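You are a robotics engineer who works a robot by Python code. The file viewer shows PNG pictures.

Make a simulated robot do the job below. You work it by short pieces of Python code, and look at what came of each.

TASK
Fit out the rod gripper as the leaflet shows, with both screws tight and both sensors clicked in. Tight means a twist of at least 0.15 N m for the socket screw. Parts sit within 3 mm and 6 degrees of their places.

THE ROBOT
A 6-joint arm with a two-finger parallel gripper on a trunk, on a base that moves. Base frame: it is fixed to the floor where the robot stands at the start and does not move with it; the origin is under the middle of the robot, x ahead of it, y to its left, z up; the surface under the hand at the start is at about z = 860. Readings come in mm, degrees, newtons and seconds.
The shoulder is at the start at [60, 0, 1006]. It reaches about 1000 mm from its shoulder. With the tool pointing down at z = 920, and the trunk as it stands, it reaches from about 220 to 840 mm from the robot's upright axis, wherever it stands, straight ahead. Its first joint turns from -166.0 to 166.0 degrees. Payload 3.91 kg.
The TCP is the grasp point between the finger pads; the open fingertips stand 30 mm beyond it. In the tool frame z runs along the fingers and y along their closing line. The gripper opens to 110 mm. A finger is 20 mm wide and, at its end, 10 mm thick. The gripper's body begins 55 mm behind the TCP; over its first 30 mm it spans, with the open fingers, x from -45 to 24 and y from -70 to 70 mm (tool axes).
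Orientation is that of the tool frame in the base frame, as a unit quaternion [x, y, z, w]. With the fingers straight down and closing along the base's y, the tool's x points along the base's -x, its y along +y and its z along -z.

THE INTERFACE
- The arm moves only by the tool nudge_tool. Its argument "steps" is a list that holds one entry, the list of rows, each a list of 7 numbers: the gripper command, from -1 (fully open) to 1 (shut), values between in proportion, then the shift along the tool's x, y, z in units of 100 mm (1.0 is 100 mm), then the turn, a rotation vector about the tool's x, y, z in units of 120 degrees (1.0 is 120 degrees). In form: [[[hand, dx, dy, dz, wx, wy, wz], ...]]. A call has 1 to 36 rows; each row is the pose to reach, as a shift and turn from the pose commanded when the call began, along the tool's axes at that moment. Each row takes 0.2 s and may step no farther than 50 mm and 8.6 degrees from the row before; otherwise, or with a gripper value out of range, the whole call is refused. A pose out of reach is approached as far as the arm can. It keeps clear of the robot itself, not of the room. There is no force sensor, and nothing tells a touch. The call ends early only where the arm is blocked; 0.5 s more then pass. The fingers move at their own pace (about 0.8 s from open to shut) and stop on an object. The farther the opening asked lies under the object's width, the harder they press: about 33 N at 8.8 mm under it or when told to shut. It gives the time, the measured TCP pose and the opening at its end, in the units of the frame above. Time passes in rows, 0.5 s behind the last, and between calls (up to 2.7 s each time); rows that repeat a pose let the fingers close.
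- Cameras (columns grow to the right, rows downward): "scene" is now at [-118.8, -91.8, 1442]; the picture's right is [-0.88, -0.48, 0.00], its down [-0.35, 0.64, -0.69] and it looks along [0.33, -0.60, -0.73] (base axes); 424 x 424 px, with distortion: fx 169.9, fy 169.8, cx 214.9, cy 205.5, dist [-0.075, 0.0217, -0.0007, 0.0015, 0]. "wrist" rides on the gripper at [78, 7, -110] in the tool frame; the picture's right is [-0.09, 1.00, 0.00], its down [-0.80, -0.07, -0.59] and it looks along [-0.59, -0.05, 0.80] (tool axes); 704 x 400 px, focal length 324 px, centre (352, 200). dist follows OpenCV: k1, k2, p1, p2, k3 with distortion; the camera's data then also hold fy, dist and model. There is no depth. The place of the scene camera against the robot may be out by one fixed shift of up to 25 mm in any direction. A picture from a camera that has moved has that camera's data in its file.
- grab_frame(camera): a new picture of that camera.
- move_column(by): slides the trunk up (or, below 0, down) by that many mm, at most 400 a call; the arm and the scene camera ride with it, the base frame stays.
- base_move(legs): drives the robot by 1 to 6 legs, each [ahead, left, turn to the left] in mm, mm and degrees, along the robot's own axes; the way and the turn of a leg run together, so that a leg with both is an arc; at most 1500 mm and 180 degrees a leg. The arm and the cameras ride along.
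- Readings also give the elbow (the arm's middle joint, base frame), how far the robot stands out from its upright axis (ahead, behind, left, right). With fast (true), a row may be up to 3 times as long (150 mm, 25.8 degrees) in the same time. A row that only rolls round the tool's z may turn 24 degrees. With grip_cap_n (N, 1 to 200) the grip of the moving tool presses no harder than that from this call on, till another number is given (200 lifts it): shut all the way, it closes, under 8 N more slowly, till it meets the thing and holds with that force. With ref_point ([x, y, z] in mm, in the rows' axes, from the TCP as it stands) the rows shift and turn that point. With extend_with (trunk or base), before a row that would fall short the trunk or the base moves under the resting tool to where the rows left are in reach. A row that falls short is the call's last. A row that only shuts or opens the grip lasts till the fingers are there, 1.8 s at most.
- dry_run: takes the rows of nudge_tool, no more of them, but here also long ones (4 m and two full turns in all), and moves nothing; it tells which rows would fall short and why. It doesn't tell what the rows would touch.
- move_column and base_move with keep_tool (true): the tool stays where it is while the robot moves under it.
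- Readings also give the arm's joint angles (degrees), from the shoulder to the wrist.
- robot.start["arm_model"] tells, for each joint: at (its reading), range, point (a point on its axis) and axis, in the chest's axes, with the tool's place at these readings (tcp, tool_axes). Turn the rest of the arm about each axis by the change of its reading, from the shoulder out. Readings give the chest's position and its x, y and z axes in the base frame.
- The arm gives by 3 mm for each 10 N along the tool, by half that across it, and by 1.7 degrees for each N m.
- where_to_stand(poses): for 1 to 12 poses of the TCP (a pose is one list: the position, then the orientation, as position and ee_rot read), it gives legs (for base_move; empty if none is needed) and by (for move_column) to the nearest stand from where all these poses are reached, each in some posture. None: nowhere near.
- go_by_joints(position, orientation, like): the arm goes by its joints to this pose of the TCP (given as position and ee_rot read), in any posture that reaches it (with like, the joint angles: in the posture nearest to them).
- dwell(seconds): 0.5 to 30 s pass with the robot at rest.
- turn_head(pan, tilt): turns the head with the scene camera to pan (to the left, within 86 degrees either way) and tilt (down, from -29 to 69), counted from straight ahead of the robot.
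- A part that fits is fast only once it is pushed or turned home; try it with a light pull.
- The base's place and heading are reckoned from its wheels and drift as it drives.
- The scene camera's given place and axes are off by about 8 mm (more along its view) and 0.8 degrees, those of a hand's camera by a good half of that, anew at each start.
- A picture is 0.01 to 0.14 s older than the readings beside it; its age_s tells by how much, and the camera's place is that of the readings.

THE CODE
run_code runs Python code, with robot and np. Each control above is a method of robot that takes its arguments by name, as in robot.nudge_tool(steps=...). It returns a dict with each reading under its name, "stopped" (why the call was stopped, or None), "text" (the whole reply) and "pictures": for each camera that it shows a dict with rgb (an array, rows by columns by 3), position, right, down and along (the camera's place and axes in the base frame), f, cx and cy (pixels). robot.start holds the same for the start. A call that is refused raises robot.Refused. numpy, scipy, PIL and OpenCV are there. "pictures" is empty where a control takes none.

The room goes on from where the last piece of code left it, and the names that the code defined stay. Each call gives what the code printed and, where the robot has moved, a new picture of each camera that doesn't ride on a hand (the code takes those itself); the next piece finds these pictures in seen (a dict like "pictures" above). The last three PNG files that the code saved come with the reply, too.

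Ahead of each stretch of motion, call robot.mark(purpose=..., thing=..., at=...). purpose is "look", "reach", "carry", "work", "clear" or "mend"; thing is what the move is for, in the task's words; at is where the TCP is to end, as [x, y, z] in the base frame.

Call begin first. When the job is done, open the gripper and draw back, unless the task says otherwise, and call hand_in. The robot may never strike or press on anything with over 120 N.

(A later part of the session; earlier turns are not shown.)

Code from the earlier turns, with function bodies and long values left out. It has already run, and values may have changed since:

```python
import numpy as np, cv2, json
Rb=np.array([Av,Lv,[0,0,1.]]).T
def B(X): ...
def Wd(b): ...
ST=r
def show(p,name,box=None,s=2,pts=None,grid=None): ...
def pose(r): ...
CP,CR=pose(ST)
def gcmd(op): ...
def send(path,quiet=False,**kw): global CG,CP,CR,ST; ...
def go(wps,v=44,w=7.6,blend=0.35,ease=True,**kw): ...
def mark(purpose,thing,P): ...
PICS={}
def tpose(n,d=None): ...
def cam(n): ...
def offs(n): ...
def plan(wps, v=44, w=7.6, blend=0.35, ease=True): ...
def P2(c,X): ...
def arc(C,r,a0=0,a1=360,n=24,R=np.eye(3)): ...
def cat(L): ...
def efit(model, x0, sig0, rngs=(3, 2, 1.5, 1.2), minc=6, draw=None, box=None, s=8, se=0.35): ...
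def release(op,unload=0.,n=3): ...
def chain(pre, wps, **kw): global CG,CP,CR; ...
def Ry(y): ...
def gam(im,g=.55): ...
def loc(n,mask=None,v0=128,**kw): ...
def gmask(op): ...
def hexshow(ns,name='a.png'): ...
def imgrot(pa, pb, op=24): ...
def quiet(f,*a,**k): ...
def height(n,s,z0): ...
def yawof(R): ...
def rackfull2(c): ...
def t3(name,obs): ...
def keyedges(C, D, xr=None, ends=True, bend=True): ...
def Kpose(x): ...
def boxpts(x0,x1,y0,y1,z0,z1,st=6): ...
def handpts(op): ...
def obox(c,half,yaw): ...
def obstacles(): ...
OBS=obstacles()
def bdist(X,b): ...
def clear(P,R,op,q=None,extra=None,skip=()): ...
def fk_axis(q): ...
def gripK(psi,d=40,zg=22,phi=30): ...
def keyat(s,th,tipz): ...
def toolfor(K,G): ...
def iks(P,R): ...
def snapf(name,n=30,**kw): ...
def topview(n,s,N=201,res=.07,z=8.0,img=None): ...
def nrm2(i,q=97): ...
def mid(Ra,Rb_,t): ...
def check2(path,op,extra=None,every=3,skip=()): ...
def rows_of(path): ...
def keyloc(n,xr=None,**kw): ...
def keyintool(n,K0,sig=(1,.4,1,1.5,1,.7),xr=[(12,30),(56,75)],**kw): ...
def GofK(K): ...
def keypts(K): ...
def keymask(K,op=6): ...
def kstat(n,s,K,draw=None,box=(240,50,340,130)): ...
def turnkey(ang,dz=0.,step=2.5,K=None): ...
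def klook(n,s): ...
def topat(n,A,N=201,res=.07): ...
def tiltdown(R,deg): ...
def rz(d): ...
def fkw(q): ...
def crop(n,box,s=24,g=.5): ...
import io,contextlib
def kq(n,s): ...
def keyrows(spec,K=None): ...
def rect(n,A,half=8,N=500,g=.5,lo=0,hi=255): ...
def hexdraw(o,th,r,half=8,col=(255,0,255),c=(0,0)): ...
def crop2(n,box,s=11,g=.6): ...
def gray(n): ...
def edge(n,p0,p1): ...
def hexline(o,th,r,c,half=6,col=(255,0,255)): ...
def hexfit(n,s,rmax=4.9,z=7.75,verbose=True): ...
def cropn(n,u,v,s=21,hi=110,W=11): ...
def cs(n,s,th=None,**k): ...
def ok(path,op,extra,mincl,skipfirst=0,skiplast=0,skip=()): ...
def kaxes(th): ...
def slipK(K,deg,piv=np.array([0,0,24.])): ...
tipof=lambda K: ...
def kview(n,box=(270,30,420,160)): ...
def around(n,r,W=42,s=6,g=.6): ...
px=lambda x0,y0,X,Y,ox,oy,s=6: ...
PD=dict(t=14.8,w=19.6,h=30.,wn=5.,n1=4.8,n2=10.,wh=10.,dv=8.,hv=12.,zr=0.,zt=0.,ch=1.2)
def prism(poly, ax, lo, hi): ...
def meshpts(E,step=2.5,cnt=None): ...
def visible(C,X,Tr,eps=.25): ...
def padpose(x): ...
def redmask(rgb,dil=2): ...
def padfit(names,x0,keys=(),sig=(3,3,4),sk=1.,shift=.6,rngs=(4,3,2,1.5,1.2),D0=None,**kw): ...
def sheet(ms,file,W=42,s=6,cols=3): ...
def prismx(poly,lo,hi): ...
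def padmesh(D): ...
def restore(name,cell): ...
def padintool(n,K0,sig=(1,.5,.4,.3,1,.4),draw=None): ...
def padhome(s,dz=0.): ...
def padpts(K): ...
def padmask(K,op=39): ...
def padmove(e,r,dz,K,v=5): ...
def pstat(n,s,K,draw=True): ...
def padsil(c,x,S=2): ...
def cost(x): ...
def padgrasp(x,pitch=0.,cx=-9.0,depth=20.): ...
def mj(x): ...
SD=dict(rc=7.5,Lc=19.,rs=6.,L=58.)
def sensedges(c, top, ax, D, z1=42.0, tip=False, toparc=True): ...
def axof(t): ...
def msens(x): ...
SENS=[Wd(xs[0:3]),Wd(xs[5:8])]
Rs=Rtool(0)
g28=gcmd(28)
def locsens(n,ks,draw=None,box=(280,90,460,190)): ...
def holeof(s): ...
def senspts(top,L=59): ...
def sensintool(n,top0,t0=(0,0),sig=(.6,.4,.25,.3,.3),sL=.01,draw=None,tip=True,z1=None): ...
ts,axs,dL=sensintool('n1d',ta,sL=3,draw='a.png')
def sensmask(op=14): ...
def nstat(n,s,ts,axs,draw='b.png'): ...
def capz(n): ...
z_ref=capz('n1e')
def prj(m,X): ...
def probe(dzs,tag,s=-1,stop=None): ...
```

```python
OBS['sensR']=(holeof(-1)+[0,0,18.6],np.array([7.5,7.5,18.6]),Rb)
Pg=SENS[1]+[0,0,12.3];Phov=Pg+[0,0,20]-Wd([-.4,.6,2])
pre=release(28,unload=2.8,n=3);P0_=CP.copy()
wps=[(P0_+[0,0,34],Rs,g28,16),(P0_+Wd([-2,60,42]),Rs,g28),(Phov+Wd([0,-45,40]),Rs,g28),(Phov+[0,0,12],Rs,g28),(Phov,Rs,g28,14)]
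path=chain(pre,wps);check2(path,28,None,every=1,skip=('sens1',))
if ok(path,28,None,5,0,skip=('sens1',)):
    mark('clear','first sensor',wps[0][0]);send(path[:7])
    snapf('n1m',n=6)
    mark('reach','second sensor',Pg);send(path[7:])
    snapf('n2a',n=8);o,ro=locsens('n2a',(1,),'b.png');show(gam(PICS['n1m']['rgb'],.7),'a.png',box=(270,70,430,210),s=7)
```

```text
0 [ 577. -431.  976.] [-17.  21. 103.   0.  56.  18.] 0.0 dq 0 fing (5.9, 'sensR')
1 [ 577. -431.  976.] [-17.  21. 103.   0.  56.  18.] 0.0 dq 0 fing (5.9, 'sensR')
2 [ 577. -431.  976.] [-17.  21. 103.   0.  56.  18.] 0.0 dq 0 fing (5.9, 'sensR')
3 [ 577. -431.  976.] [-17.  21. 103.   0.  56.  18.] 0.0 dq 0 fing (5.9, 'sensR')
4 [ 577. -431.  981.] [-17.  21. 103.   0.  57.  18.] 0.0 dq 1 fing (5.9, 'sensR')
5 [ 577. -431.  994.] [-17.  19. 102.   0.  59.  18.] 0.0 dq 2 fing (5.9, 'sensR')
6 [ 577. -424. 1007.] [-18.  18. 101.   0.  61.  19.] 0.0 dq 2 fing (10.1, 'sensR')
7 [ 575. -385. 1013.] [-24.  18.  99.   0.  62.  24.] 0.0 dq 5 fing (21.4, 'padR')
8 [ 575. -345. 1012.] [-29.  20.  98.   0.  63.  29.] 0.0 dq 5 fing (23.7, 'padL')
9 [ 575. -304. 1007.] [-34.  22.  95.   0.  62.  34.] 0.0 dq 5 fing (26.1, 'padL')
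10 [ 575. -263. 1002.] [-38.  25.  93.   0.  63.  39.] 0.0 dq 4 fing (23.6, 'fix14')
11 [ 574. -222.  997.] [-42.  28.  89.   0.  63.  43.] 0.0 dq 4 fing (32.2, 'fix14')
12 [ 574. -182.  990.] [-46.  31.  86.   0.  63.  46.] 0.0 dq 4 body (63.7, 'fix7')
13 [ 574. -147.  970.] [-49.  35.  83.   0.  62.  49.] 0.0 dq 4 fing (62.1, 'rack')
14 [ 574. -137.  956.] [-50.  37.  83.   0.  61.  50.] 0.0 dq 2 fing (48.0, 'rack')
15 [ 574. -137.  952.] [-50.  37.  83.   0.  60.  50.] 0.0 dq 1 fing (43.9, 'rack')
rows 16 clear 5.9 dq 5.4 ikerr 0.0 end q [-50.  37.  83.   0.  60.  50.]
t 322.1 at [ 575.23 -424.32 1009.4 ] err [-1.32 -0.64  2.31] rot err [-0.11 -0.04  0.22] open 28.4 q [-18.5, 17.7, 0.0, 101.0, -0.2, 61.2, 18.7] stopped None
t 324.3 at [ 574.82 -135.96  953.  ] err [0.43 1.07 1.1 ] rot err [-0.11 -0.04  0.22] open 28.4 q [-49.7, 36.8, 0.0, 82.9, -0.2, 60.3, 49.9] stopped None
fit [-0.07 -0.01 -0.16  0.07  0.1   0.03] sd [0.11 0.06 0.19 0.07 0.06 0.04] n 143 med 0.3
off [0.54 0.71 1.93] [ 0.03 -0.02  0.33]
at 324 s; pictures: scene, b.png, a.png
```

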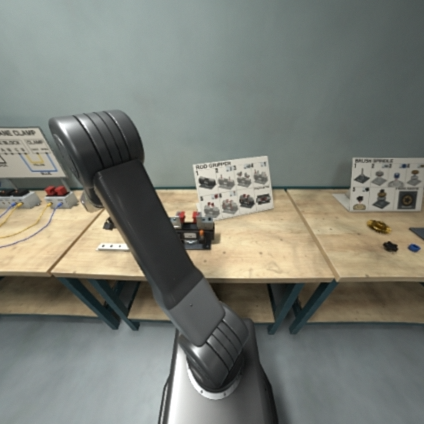

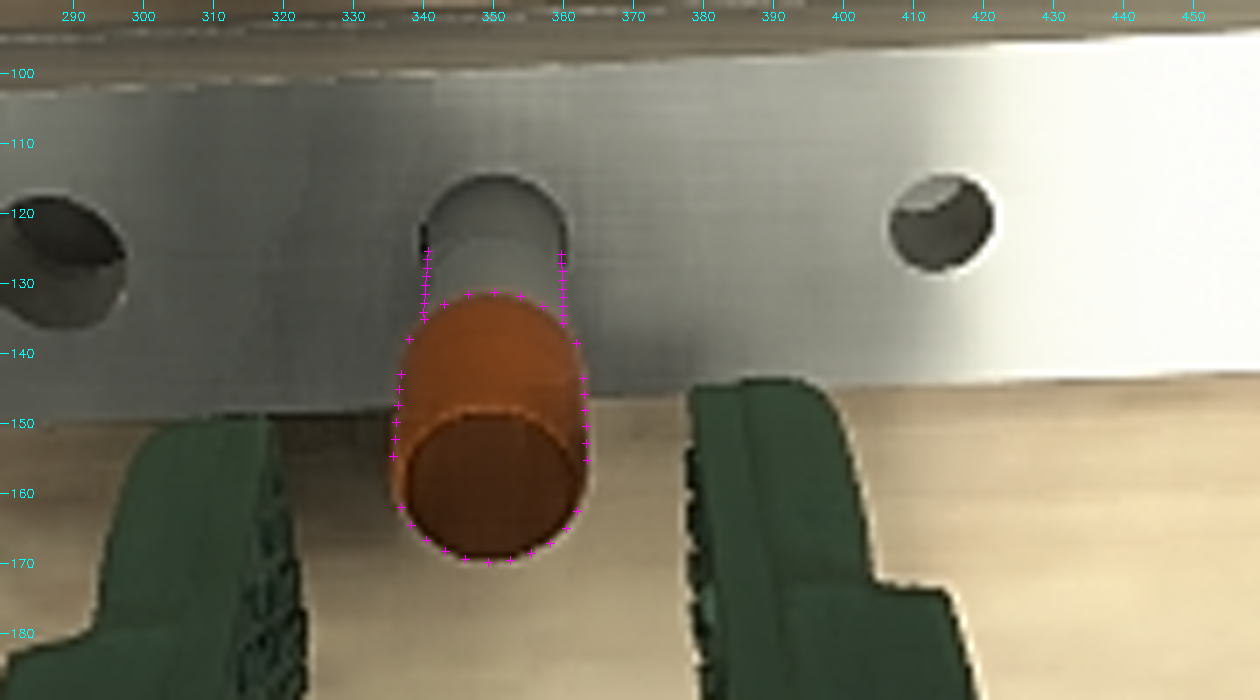

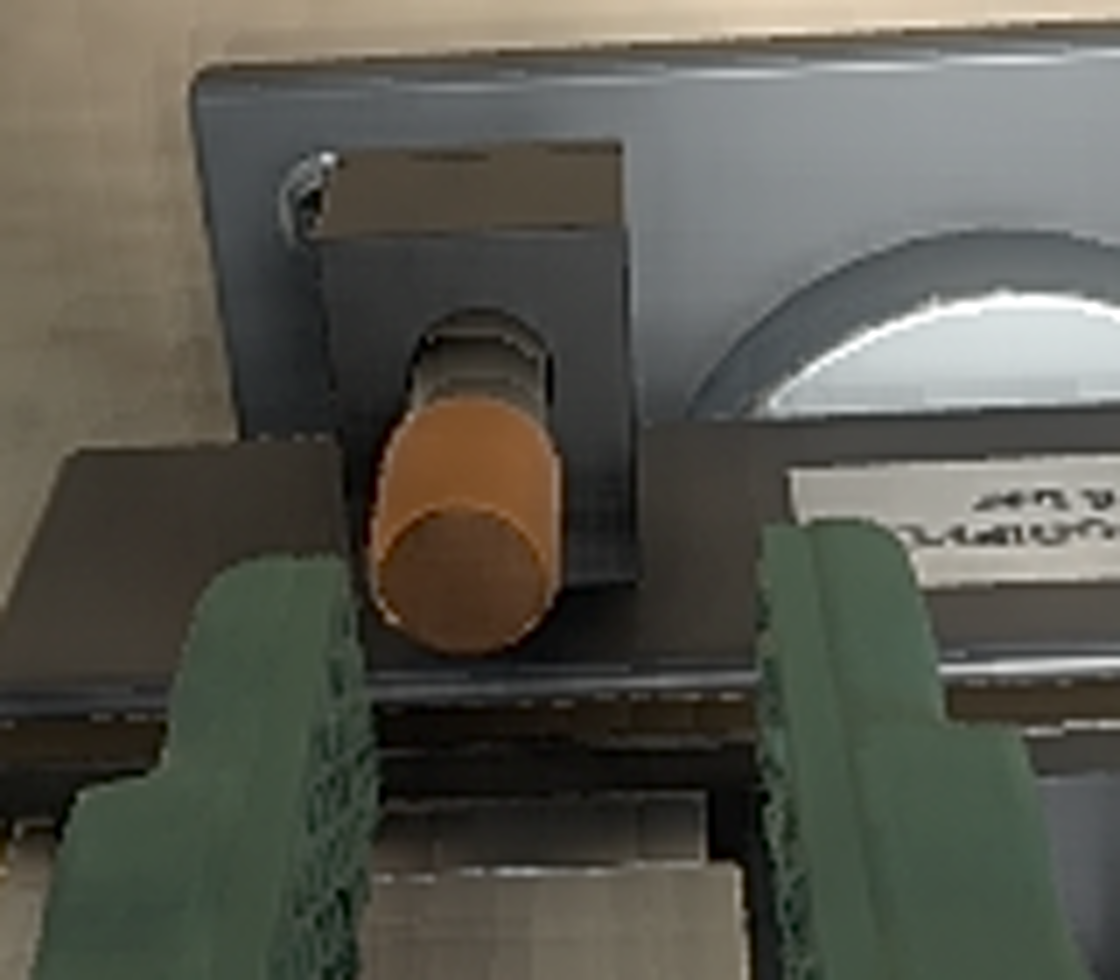

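```python
Pc=Pg-o*.8+[0,0,0]
send(plan([(Pc+[0,0,8],Rs,g28,10),(Pc,Rs,g28,6)])+[(Pc,Rs,1.0)])
snapf('n2c',n=8);print(ST['opening'])
ta,aa,_=sensintool('n2c',[0,0,12.3],sig=(1,.4,1,.3,.3),tip=False,z1=42)
o3,ro3=locsens('n2c',());P_,R_=tpose('n2c');top0=R_.T@(SENS[1]-P_);print('top in tool',top0,ta)
del OBS['sens1']
H=holeof(1);Ph=H+[0,0,8+SD['L']+12.2]-Wd([-.5,0,1.])
wps=[(CP+[0,0,22],Rs,1.0,11),(CP+Wd([0,-25,72]),Rs,1.0),(Ph+Wd([-1,45,16]),Rs,1.0),(Ph+Wd([0,0,8]),Rs,1.0,25),(Ph,Rs,1.0,8)]
path=plan(wps)
if 13<ST['opening']<16 and ok(path,15,senspts(ta,58),6,0,skip=('rack','table')):
    mark('carry','second sensor to the left block',Ph-[0,0,28]);send(path)
    snapf('n2d',n=12);ts1,axs1=ts,axs
    ts,axs,_=sensintool('n2d',ta,sig=(.6,.4,.25,.4,.3),draw='a.png');e,a=nstat('n2d',1,ts,axs,None)
    loc('n2d',mask=sensmask(),draw='b.png',box=(100,60,450,260),s=4)
```

```text
t 326.1 at [ 572.92 -134.64  933.6 ] err [-0.63  2.35  1.25] rot err [-0.15  0.07  0.22] open 13.6 q [-49.9, 38.3, 0.0, 84.0, -0.1, 57.7, 50.1] stopped None
13.6
fit [-0.75 -0.1  12.91 -0.14 -0.17  0.  ] sd [0.34 0.08 0.49 0.29 0.15 0.01] n 47 med 0.21
fit [ 1.19  0.37  0.09 -0.05  0.03  0.02] sd [0.25 0.67 0.27 0.1  0.09 0.1 ] n 21 med 0.1
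off [-0.81  1.17  1.96] [-0.19 -0.14  0.23]
top in tool [-1.21 -0.57 12.71] [-0.75 -0.1  12.91]
rows 11 clear 6.0 dq 4.1 ikerr 0.0 end q [-32.  22.  96.   0.  62.  32.]
t 328.8 at [ 577.3  -322.28 1005.9 ] err [-2.25 -0.74 -0.81] rot err [-0.15  0.07  0.22] open 13.6 q [-31.8, 21.5, 0.0, 96.4, -0.2, 62.2, 32.0] stopped None
fit [-0.78 -0.11 12.81  0.21 -0.16  0.  ] sd [0.17 0.06 0.22 0.15 0.11 0.01] n 56 med 0.27
fit [-0.73 -0.13 -0.37 -0.09  0.03 -0.  ] sd [0.1  0.08 0.14 0.07 0.06 0.05] n 112 med 0.18
tip-hole [-0.12 -0.73  6.97] tilt [-0.08 -0.22] cap top above block 64.67 off [-1.36 -0.38  0.58] [-0.07 -0.14  0.28]
fit [-0.73 -0.13 -0.37 -0.09  0.03 -0.  ] sd [0.1  0.08 0.14 0.07 0.06 0.05] n 112 med 0.18
at 329 s; pictures: scene, a.png, b.png
```

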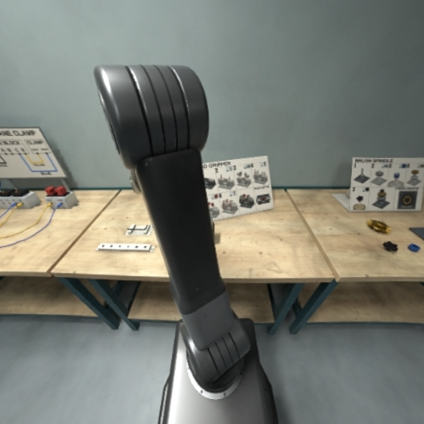

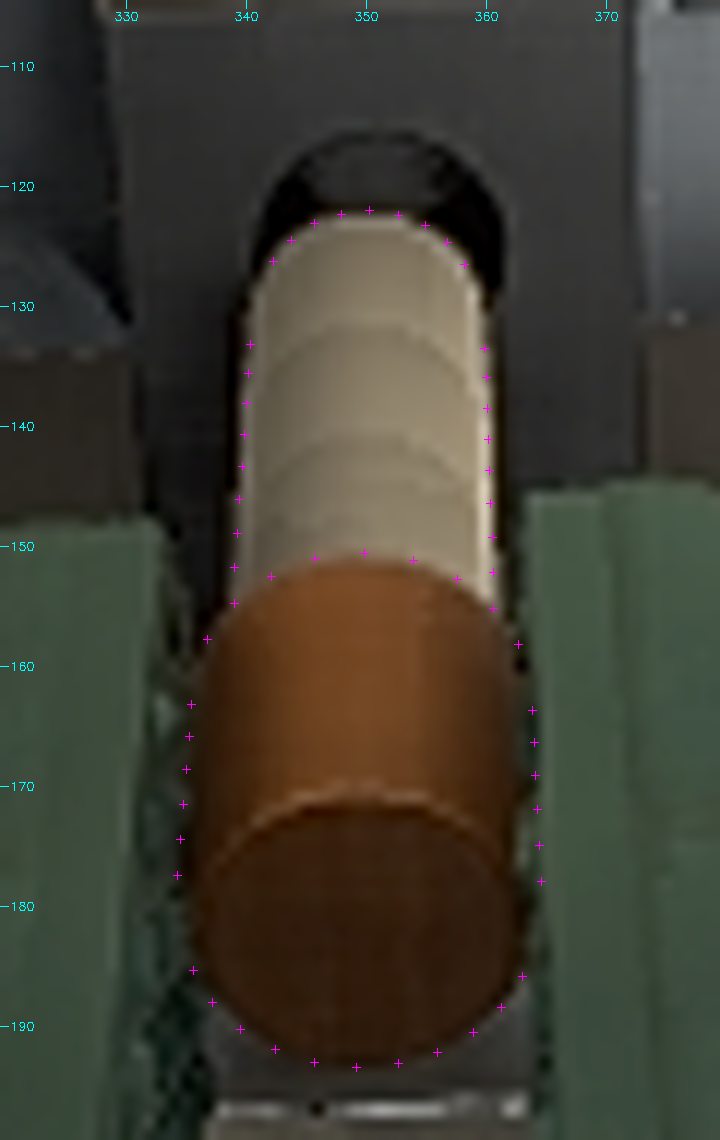

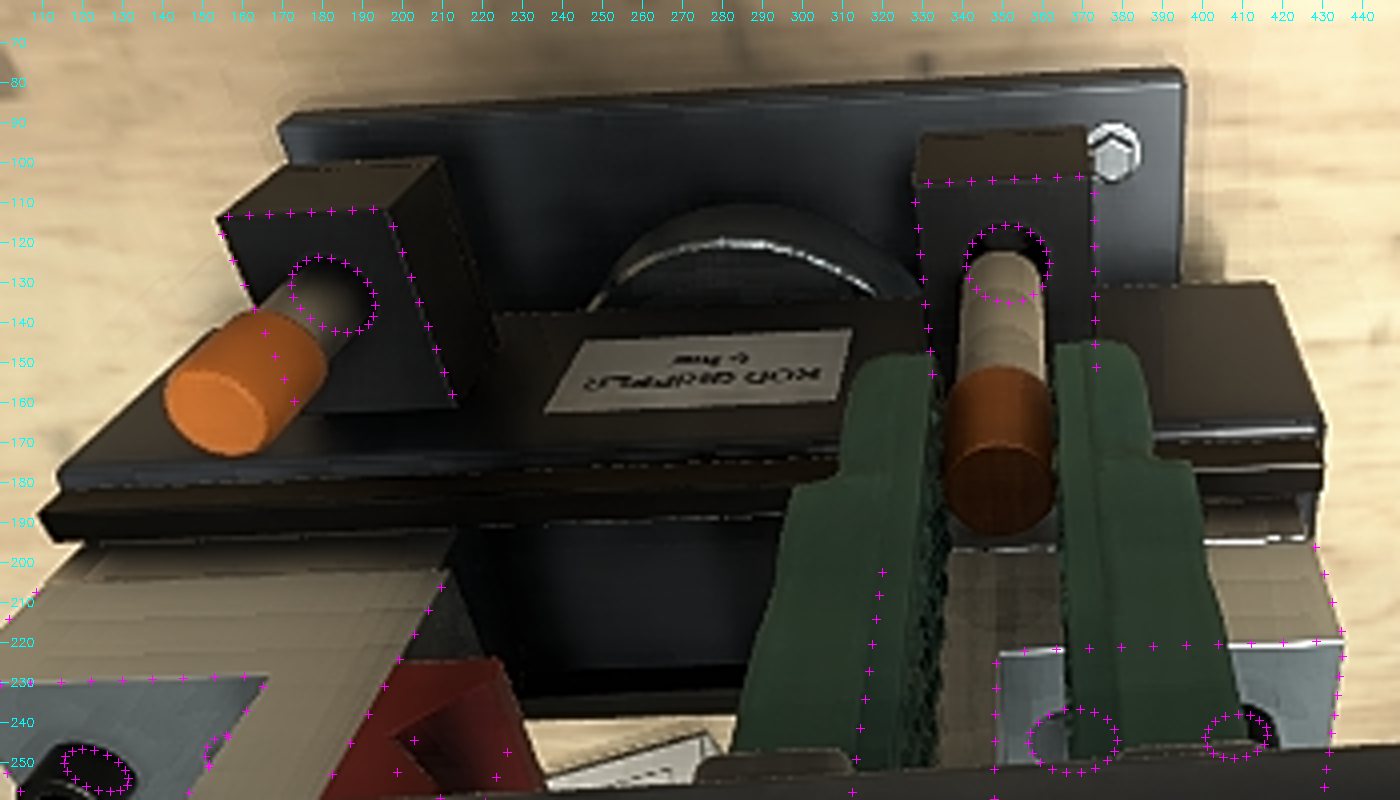

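```python
def sensfit(names,s,draw=None):
    cs_=[cam(n) for n in names];H=holeof(s)
    def m(x): return [(c,*sensedges(c,H+Wd([x[0],x[1],x[2]]),Wd(axof(x[3:5])),SD,z1=35)) for c in cs_]
    with contextlib.redirect_stdout(io.StringIO()): x=efit(m,[0,0,37.5,0,0],[.5,.5,2,1,1],minc=4)
    print('sensor',s,'cap top rel. hole',x[:3].round(2),'tilt',x[3:].round(2));return m(x)
with contextlib.redirect_stdout(io.StringIO()): loc('n1m',mask=gmask(28))
_=sensfit(['n1m','n2d'],-1)
d=Wd([0,0.55,0])
go([(CP+d+[0,0,-3],CR,1.0,3),(CP+d+[0,0,-5.6],CR,1.0,3)],ease=False)
snapf('n2e',n=10);e,a=nstat('n2e',1,ts,axs,None);z_ref=capz('n2e')
show(gam(PICS['n2e']['rgb'],.6),'a.png',box=(320,100,380,160),s=12,grid=10)
if np.abs(e[:2]).max()<0.75:
    mark('work','second sensor: push in until it clicks',CP+[0,0,-e[2]-20.6])
    d=-np.array([e[0],e[1],0])*.5
    send([(CP+d+[0,0,-z],CR,1.0) for z in (2,4.3,6.6)])
    snapf('n2f',n=6);e,a=nstat('n2f',1,ts,axs,None)
```

```text
sensor -1 cap top rel. hole [-0.08 -0.11 37.92] tilt [ 0.09 -0.08]
t 329.4 at [ 578.39 -321.06 1002.5 ] err [-1.17 -0.07  1.39] rot err [-0.25  0.03  0.22] open 13.6 q [-31.9, 21.9, 0.0, 96.6, -0.2, 61.6, 32.2] stopped None
fit [ 0.49 -1.2   0.77 -0.03 -0.03 -0.04] sd [0.11 0.08 0.16 0.07 0.06 0.05] n 105 med 0.21
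tip-hole [0.62 0.08 2.8 ] tilt [-0.08 -0.24] cap top above block 60.5 off [-0.61 -0.11  2.01] [-0.08 -0.13  0.25]
t 330.2 at [ 578.64 -319.1   999.  ] err [-0.61  1.93  4.49] rot err [-0.14 -0.29  0.11] open 13.6 q [-31.9, 22.3, 0.0, 96.8, -0.1, 60.7, 32.1] stopped None
fit [ 0.27  0.68 -0.34 -0.05  0.04 -0.03] sd [0.11 0.08 0.16 0.07 0.07 0.05] n 101 med 0.19
tip-hole [ 1.02  0.83 -1.29] tilt [ 0.06 -0.09] cap top above block 56.42 off [-0.08  0.5   4.52] [ 0.07 -0.27  0.29]
at 330 s; pictures: scene, a.png
```

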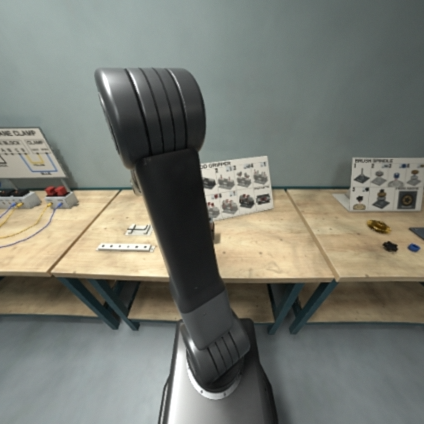

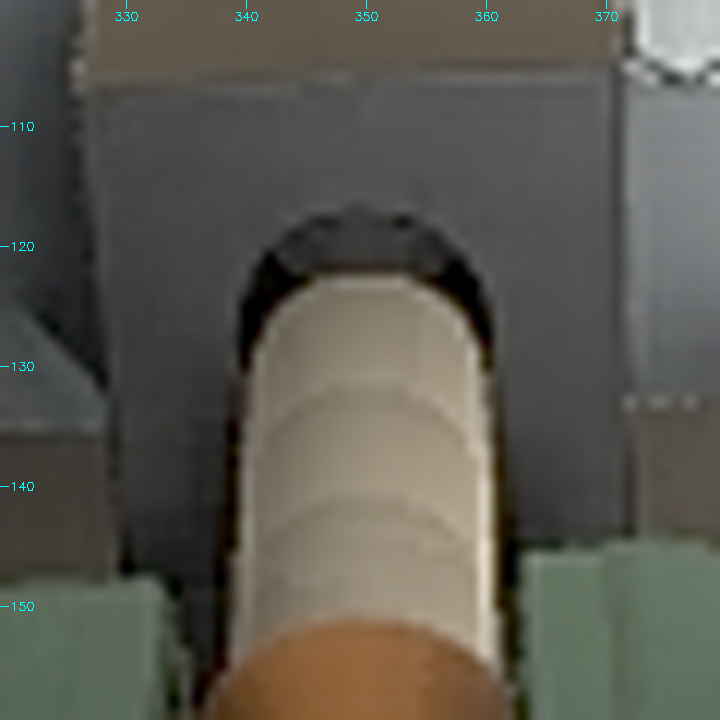

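```python
mark('mend','second sensor caught on the edge of its hole',CP+[0,0,-2])
d=Wd([-1.0,-0.6,0])
send([(CP+d*.3+[0,0,2.6],CR,1.0),(CP+d+[0,0,3.4],CR,1.0),(CP+d+[0,0,1.6],CR,1.0),(CP+d+[0,0,-0.5],CR,1.0)])
snapf('n2g',n=6);e,a=nstat('n2g',1,ts,axs,None)
show(gam(PICS['n2g']['rgb'],.6),'a.png',box=(320,100,380,160),s=12,grid=10)
```

```text
t 331.3 at [ 577.2  -320.84  995.8 ] err [-1.05  0.79  1.79] rot err [-0.11 -0.04  0.22] open 13.6 q [-32.0, 22.4, 0.0, 97.3, -0.2, 60.3, 32.2] stopped None
fit [-0.38 -0.1  -0.13 -0.02  0.02  0.02] sd [0.12 0.08 0.17 0.07 0.07 0.05] n 90 med 0.19
tip-hole [-0.46 -0.1  -4.42] tilt [-0.06 -0.24] cap top above block 53.29 off [-0.41  0.35  1.89] [-0.08 -0.15  0.27]
at 331 s; pictures: scene, a.png
```

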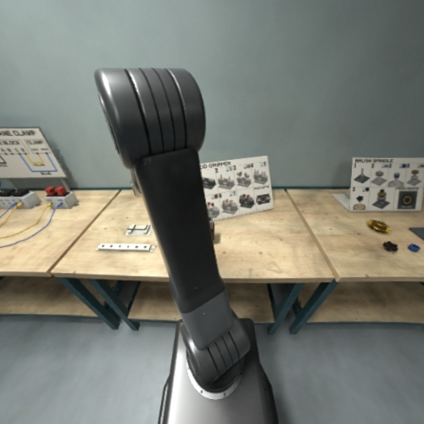

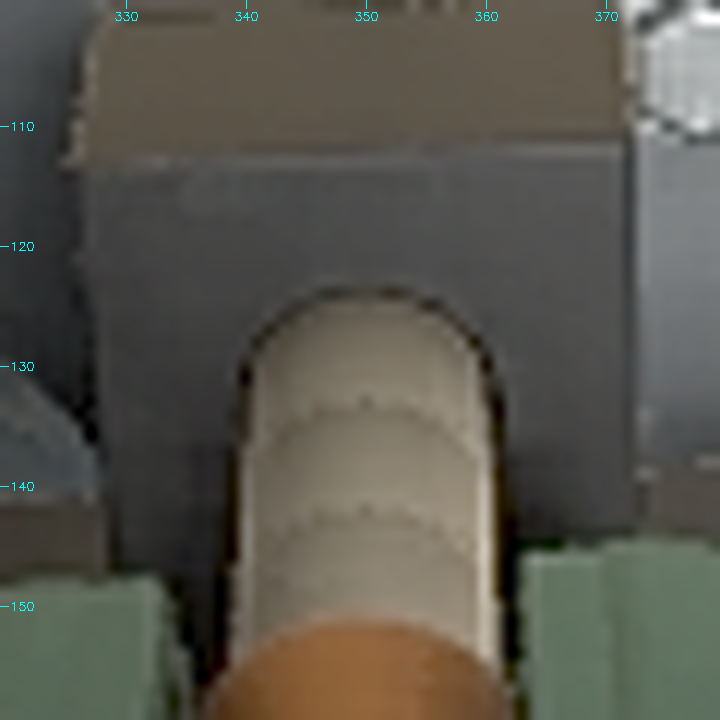

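```python
mark('work','second sensor: push in until it clicks',CP+[0,0,-16.3])
d=Wd([.2,0,0])
go([(CP+d+[0,0,-13],CR,1.0,5),(CP+d+[0,0,-22.5],CR,1.0,2.5)],ease=False)
snapf('n2h',n=8);e,a=nstat('n2h',1,ts,axs,None);o,ro=offs('n2h');print('slip',z_ref-capz('n2h'))
if 19.8<-e[2]<22.5:
    mark('work','second sensor: light pull to try the click',CP+[0,0,o[2]])
    o4=probe([o[2]-0.75],'n2i',s=1)
```

```text
t 333.1 at [ 576.92 -320.8   979.4 ] err [-1.53  0.82  7.89] rot err [-0.14 -0.29  0.33] open 13.6 q [-31.9, 23.9, 0.0, 98.4, -0.1, 57.6, 32.1] stopped None
fit [-0.89 -0.1  -0.28 -0.03  0.    0.07] sd [0.13 0.11 0.21 0.08 0.08 0.06] n 70 med 0.15
tip-hole [ -0.02  -0.29 -20.09] tilt [ 0.1  -0.05] cap top above block 37.62 off [-0.37 -0.07  8.72] [ 0.11 -0.31  0.33]
slip -0.22060863645421122
n2i0 cmd depth 20.85 hand depth 20.06 slip -0.23 off [-0.29 -0.01  0.78] read z -0.08 open 13.6
at 334 s; pictures: scene
```

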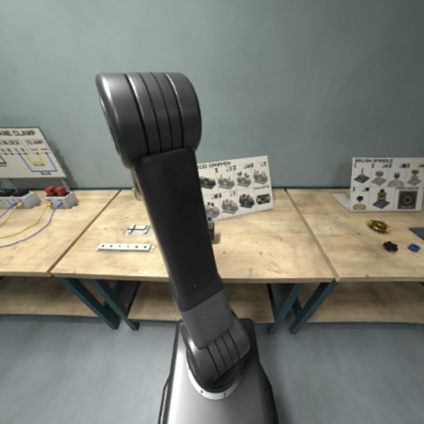

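```python
OBS['sensL']=(holeof(1)+[0,0,19],np.array([7.5,7.5,19]),Rb)
pre=release(30,unload=-1.6,n=3);P0_=CP.copy();Pe=Wd([520,-372,1085])
wps=[(P0_+[0,0,34],Rs,gcmd(30),16),(P0_+Wd([-25,-18,72]),Rs,-1.0),(Pe,Rs,-1.0,30)]
path=chain(pre,wps)
if ok(path,30,None,5) and ok(path,110,None,10,8):
    mark('clear','second sensor',Pe);send(path)
    snapf('fin',n=12);show(PICS['fin'],'a.png',s=2)
    loc('fin',mask=gmask(110));ms=sensfit(['fin'],1)+sensfit(['fin'],-1)
    c=cam('fin');pts=[m_[1] for m_ in ms]
    for s in (-1,1):
        o_,R_=padhome(s);E,Tr=padmesh(PD);(X,T),_=meshpts(E,3);v=meshvis(R_.T@(c['position']-o_),X,Tr);pts.append(X[v]@R_.T+o_)
    show(gam(PICS['fin']['rgb'],.75),'b.png',box=(200,90,500,270),s=5,pts=P2(c,np.vstack(pts)))
```

```text
rows 11 clear 7.4 dq 4.9 ikerr 0.0 end q [-30.   7.  99.   0.  74.  30.]
rows 11 clear 58.9 dq 4.9 ikerr 0.0 end q [-30.   7.  99.   0.  74.  30.]
t 337.4 at [ 519.45 -370.73 1085.8 ] err [-0.55  1.27  0.8 ] rot err [ 0.11 -0.33 -0.25] open 109.6 q [-29.9, 6.5, 0.0, 99.6, -0.2, 73.6, 30.6] stopped None
fit [ 0.18  0.06  0.59 -0.03  0.08  0.08] sd [0.18 0.17 0.15 0.06 0.06 0.05] n 240 med 0.23
sensor 1 cap top rel. hole [ 0.18 -0.05 37.46] tilt [-0.54  0.05]
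sensor -1 cap top rel. hole [-0.12 -0.12 38.34] tilt [-0.31  0.41]
at 337 s; pictures: scene, a.png, b.png
```

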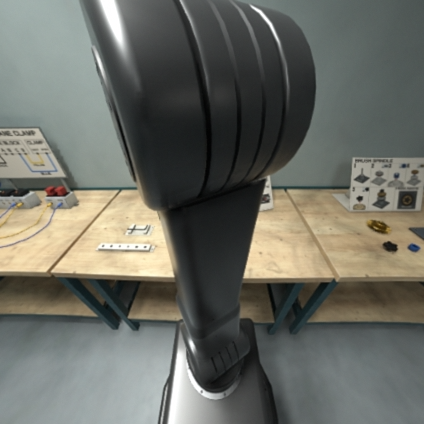

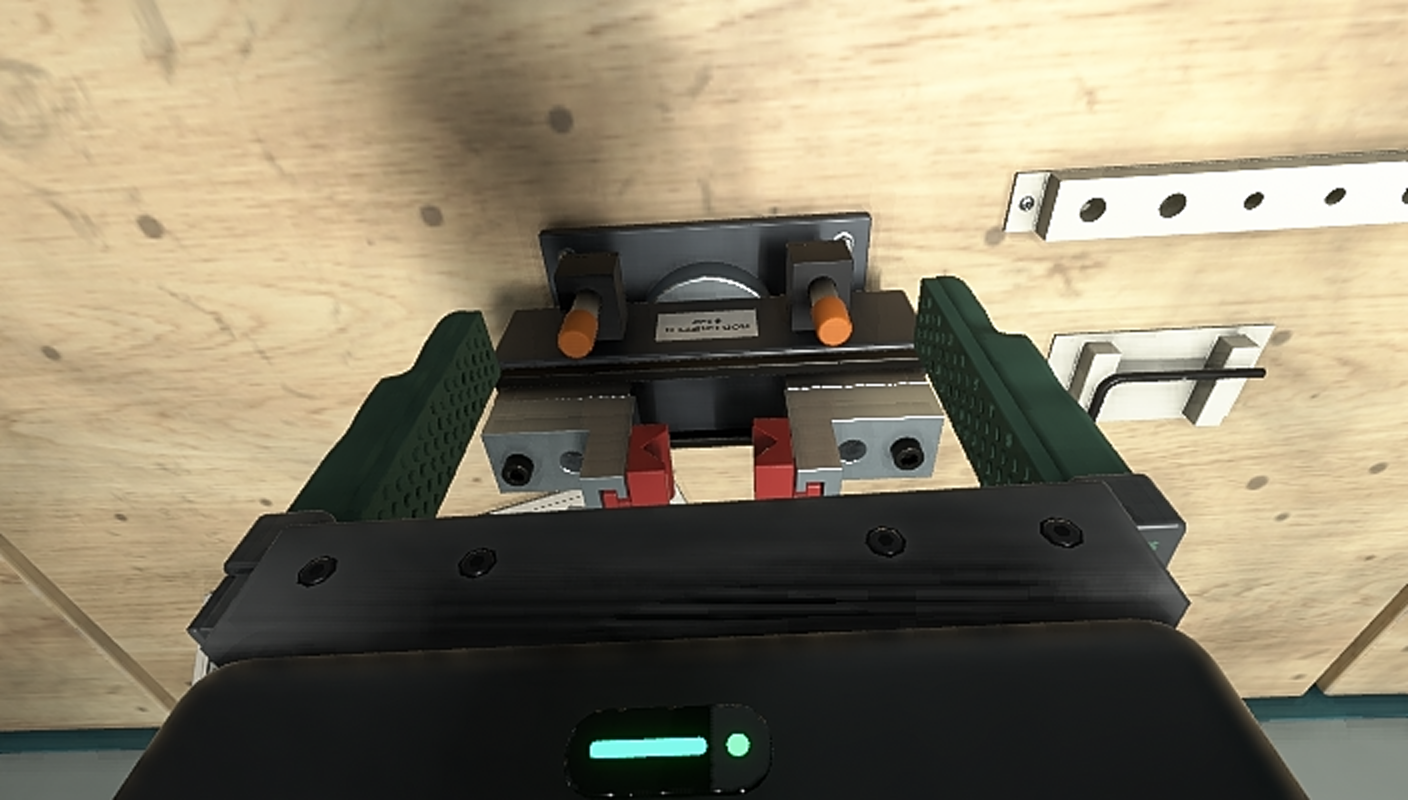

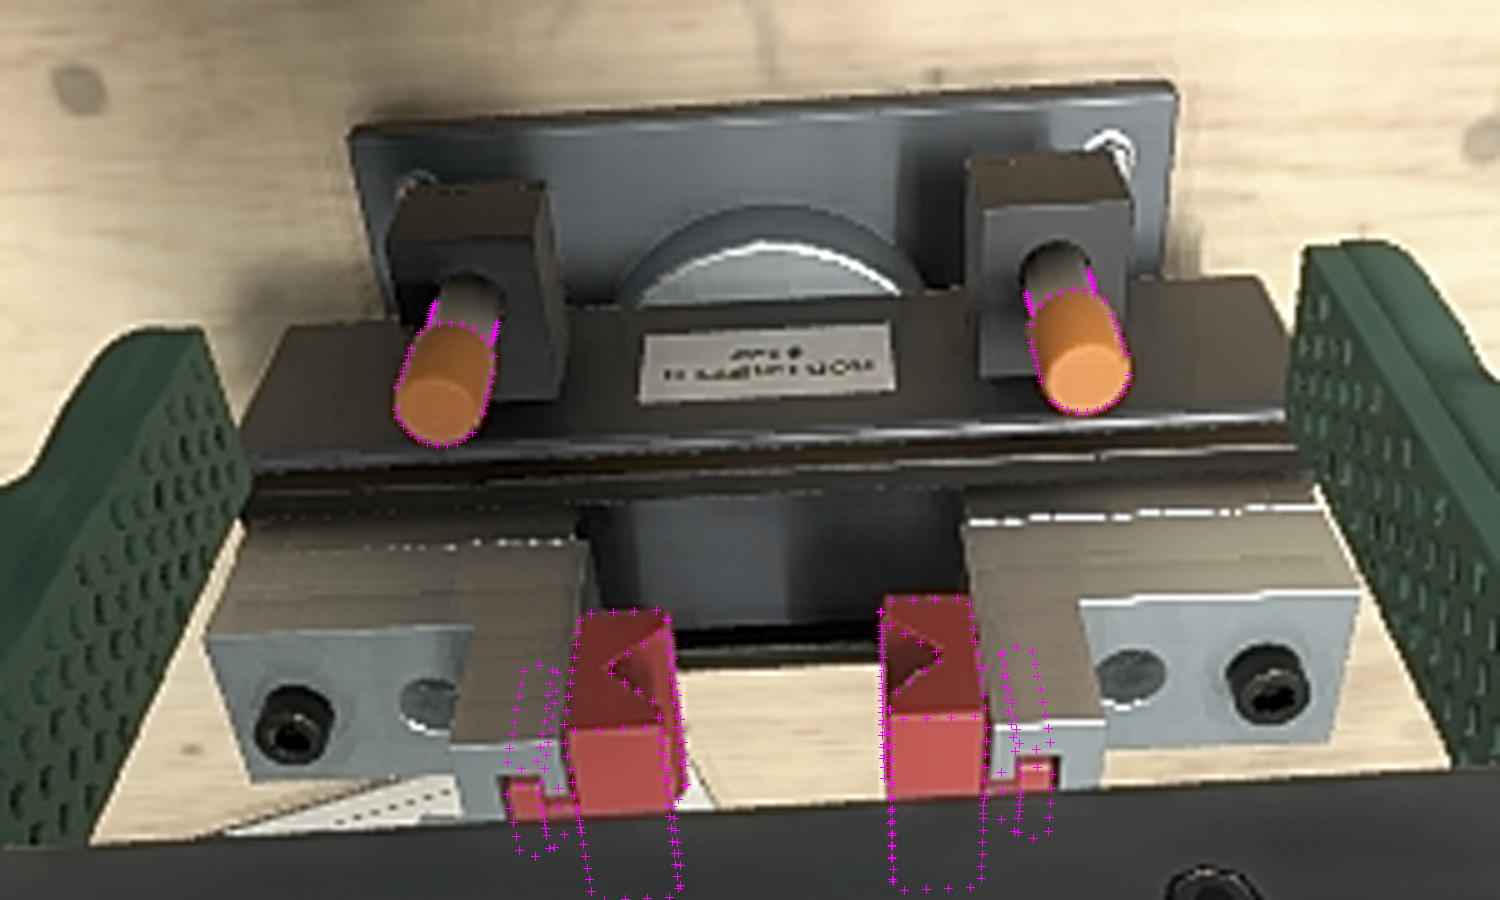

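```python
def hfit(n,s):
    c=cam(n);H=holeof(s)
    def m(x):
        top=H+[0,0,x[0]];v=c['position']-top;v[2]=0;v/=np.linalg.norm(v);Rv=np.array([v,np.cross([0,0,1.],v),[0,0,1.]]).T
        return [(c,*cat([arc(top-[0,0,SD['Lc']],SD['rc'],-50,50,11,Rv),arc(top-[0,0,.45],SD['rc']-.3,130,230,11,Rv)]))]
    with contextlib.redirect_stdout(io.StringIO()): return round(float(efit(m,[38],[3],rngs=(3,2,1.5),minc=4)[0]),2)
print('right, pressed',[hfit(n,-1) for n in ('n1h2','n1j6','n1l0')],'popped',[hfit(n,-1) for n in ('n1i','n1k3')],'free',[hfit(n,-1) for n in ('n1m','n2d','n2e','n2g','n2h','n2i0','fin')])
print('left, pressed',hfit('n2h',1),'pulled',hfit('n2i0',1),'free',hfit('fin',1))
```

```text
right, pressed [36.97, 37.22, 37.08] popped [40.4, 39.77] free [37.61, 38.07, 38.21, 38.08, 38.21, 38.2, 38.4]
left, pressed 37.49 pulled 37.57 free 38.06
at 337 s; pictures: none, as the robot has not moved
```

Request:
hand_in()

```text
Handed in.
```

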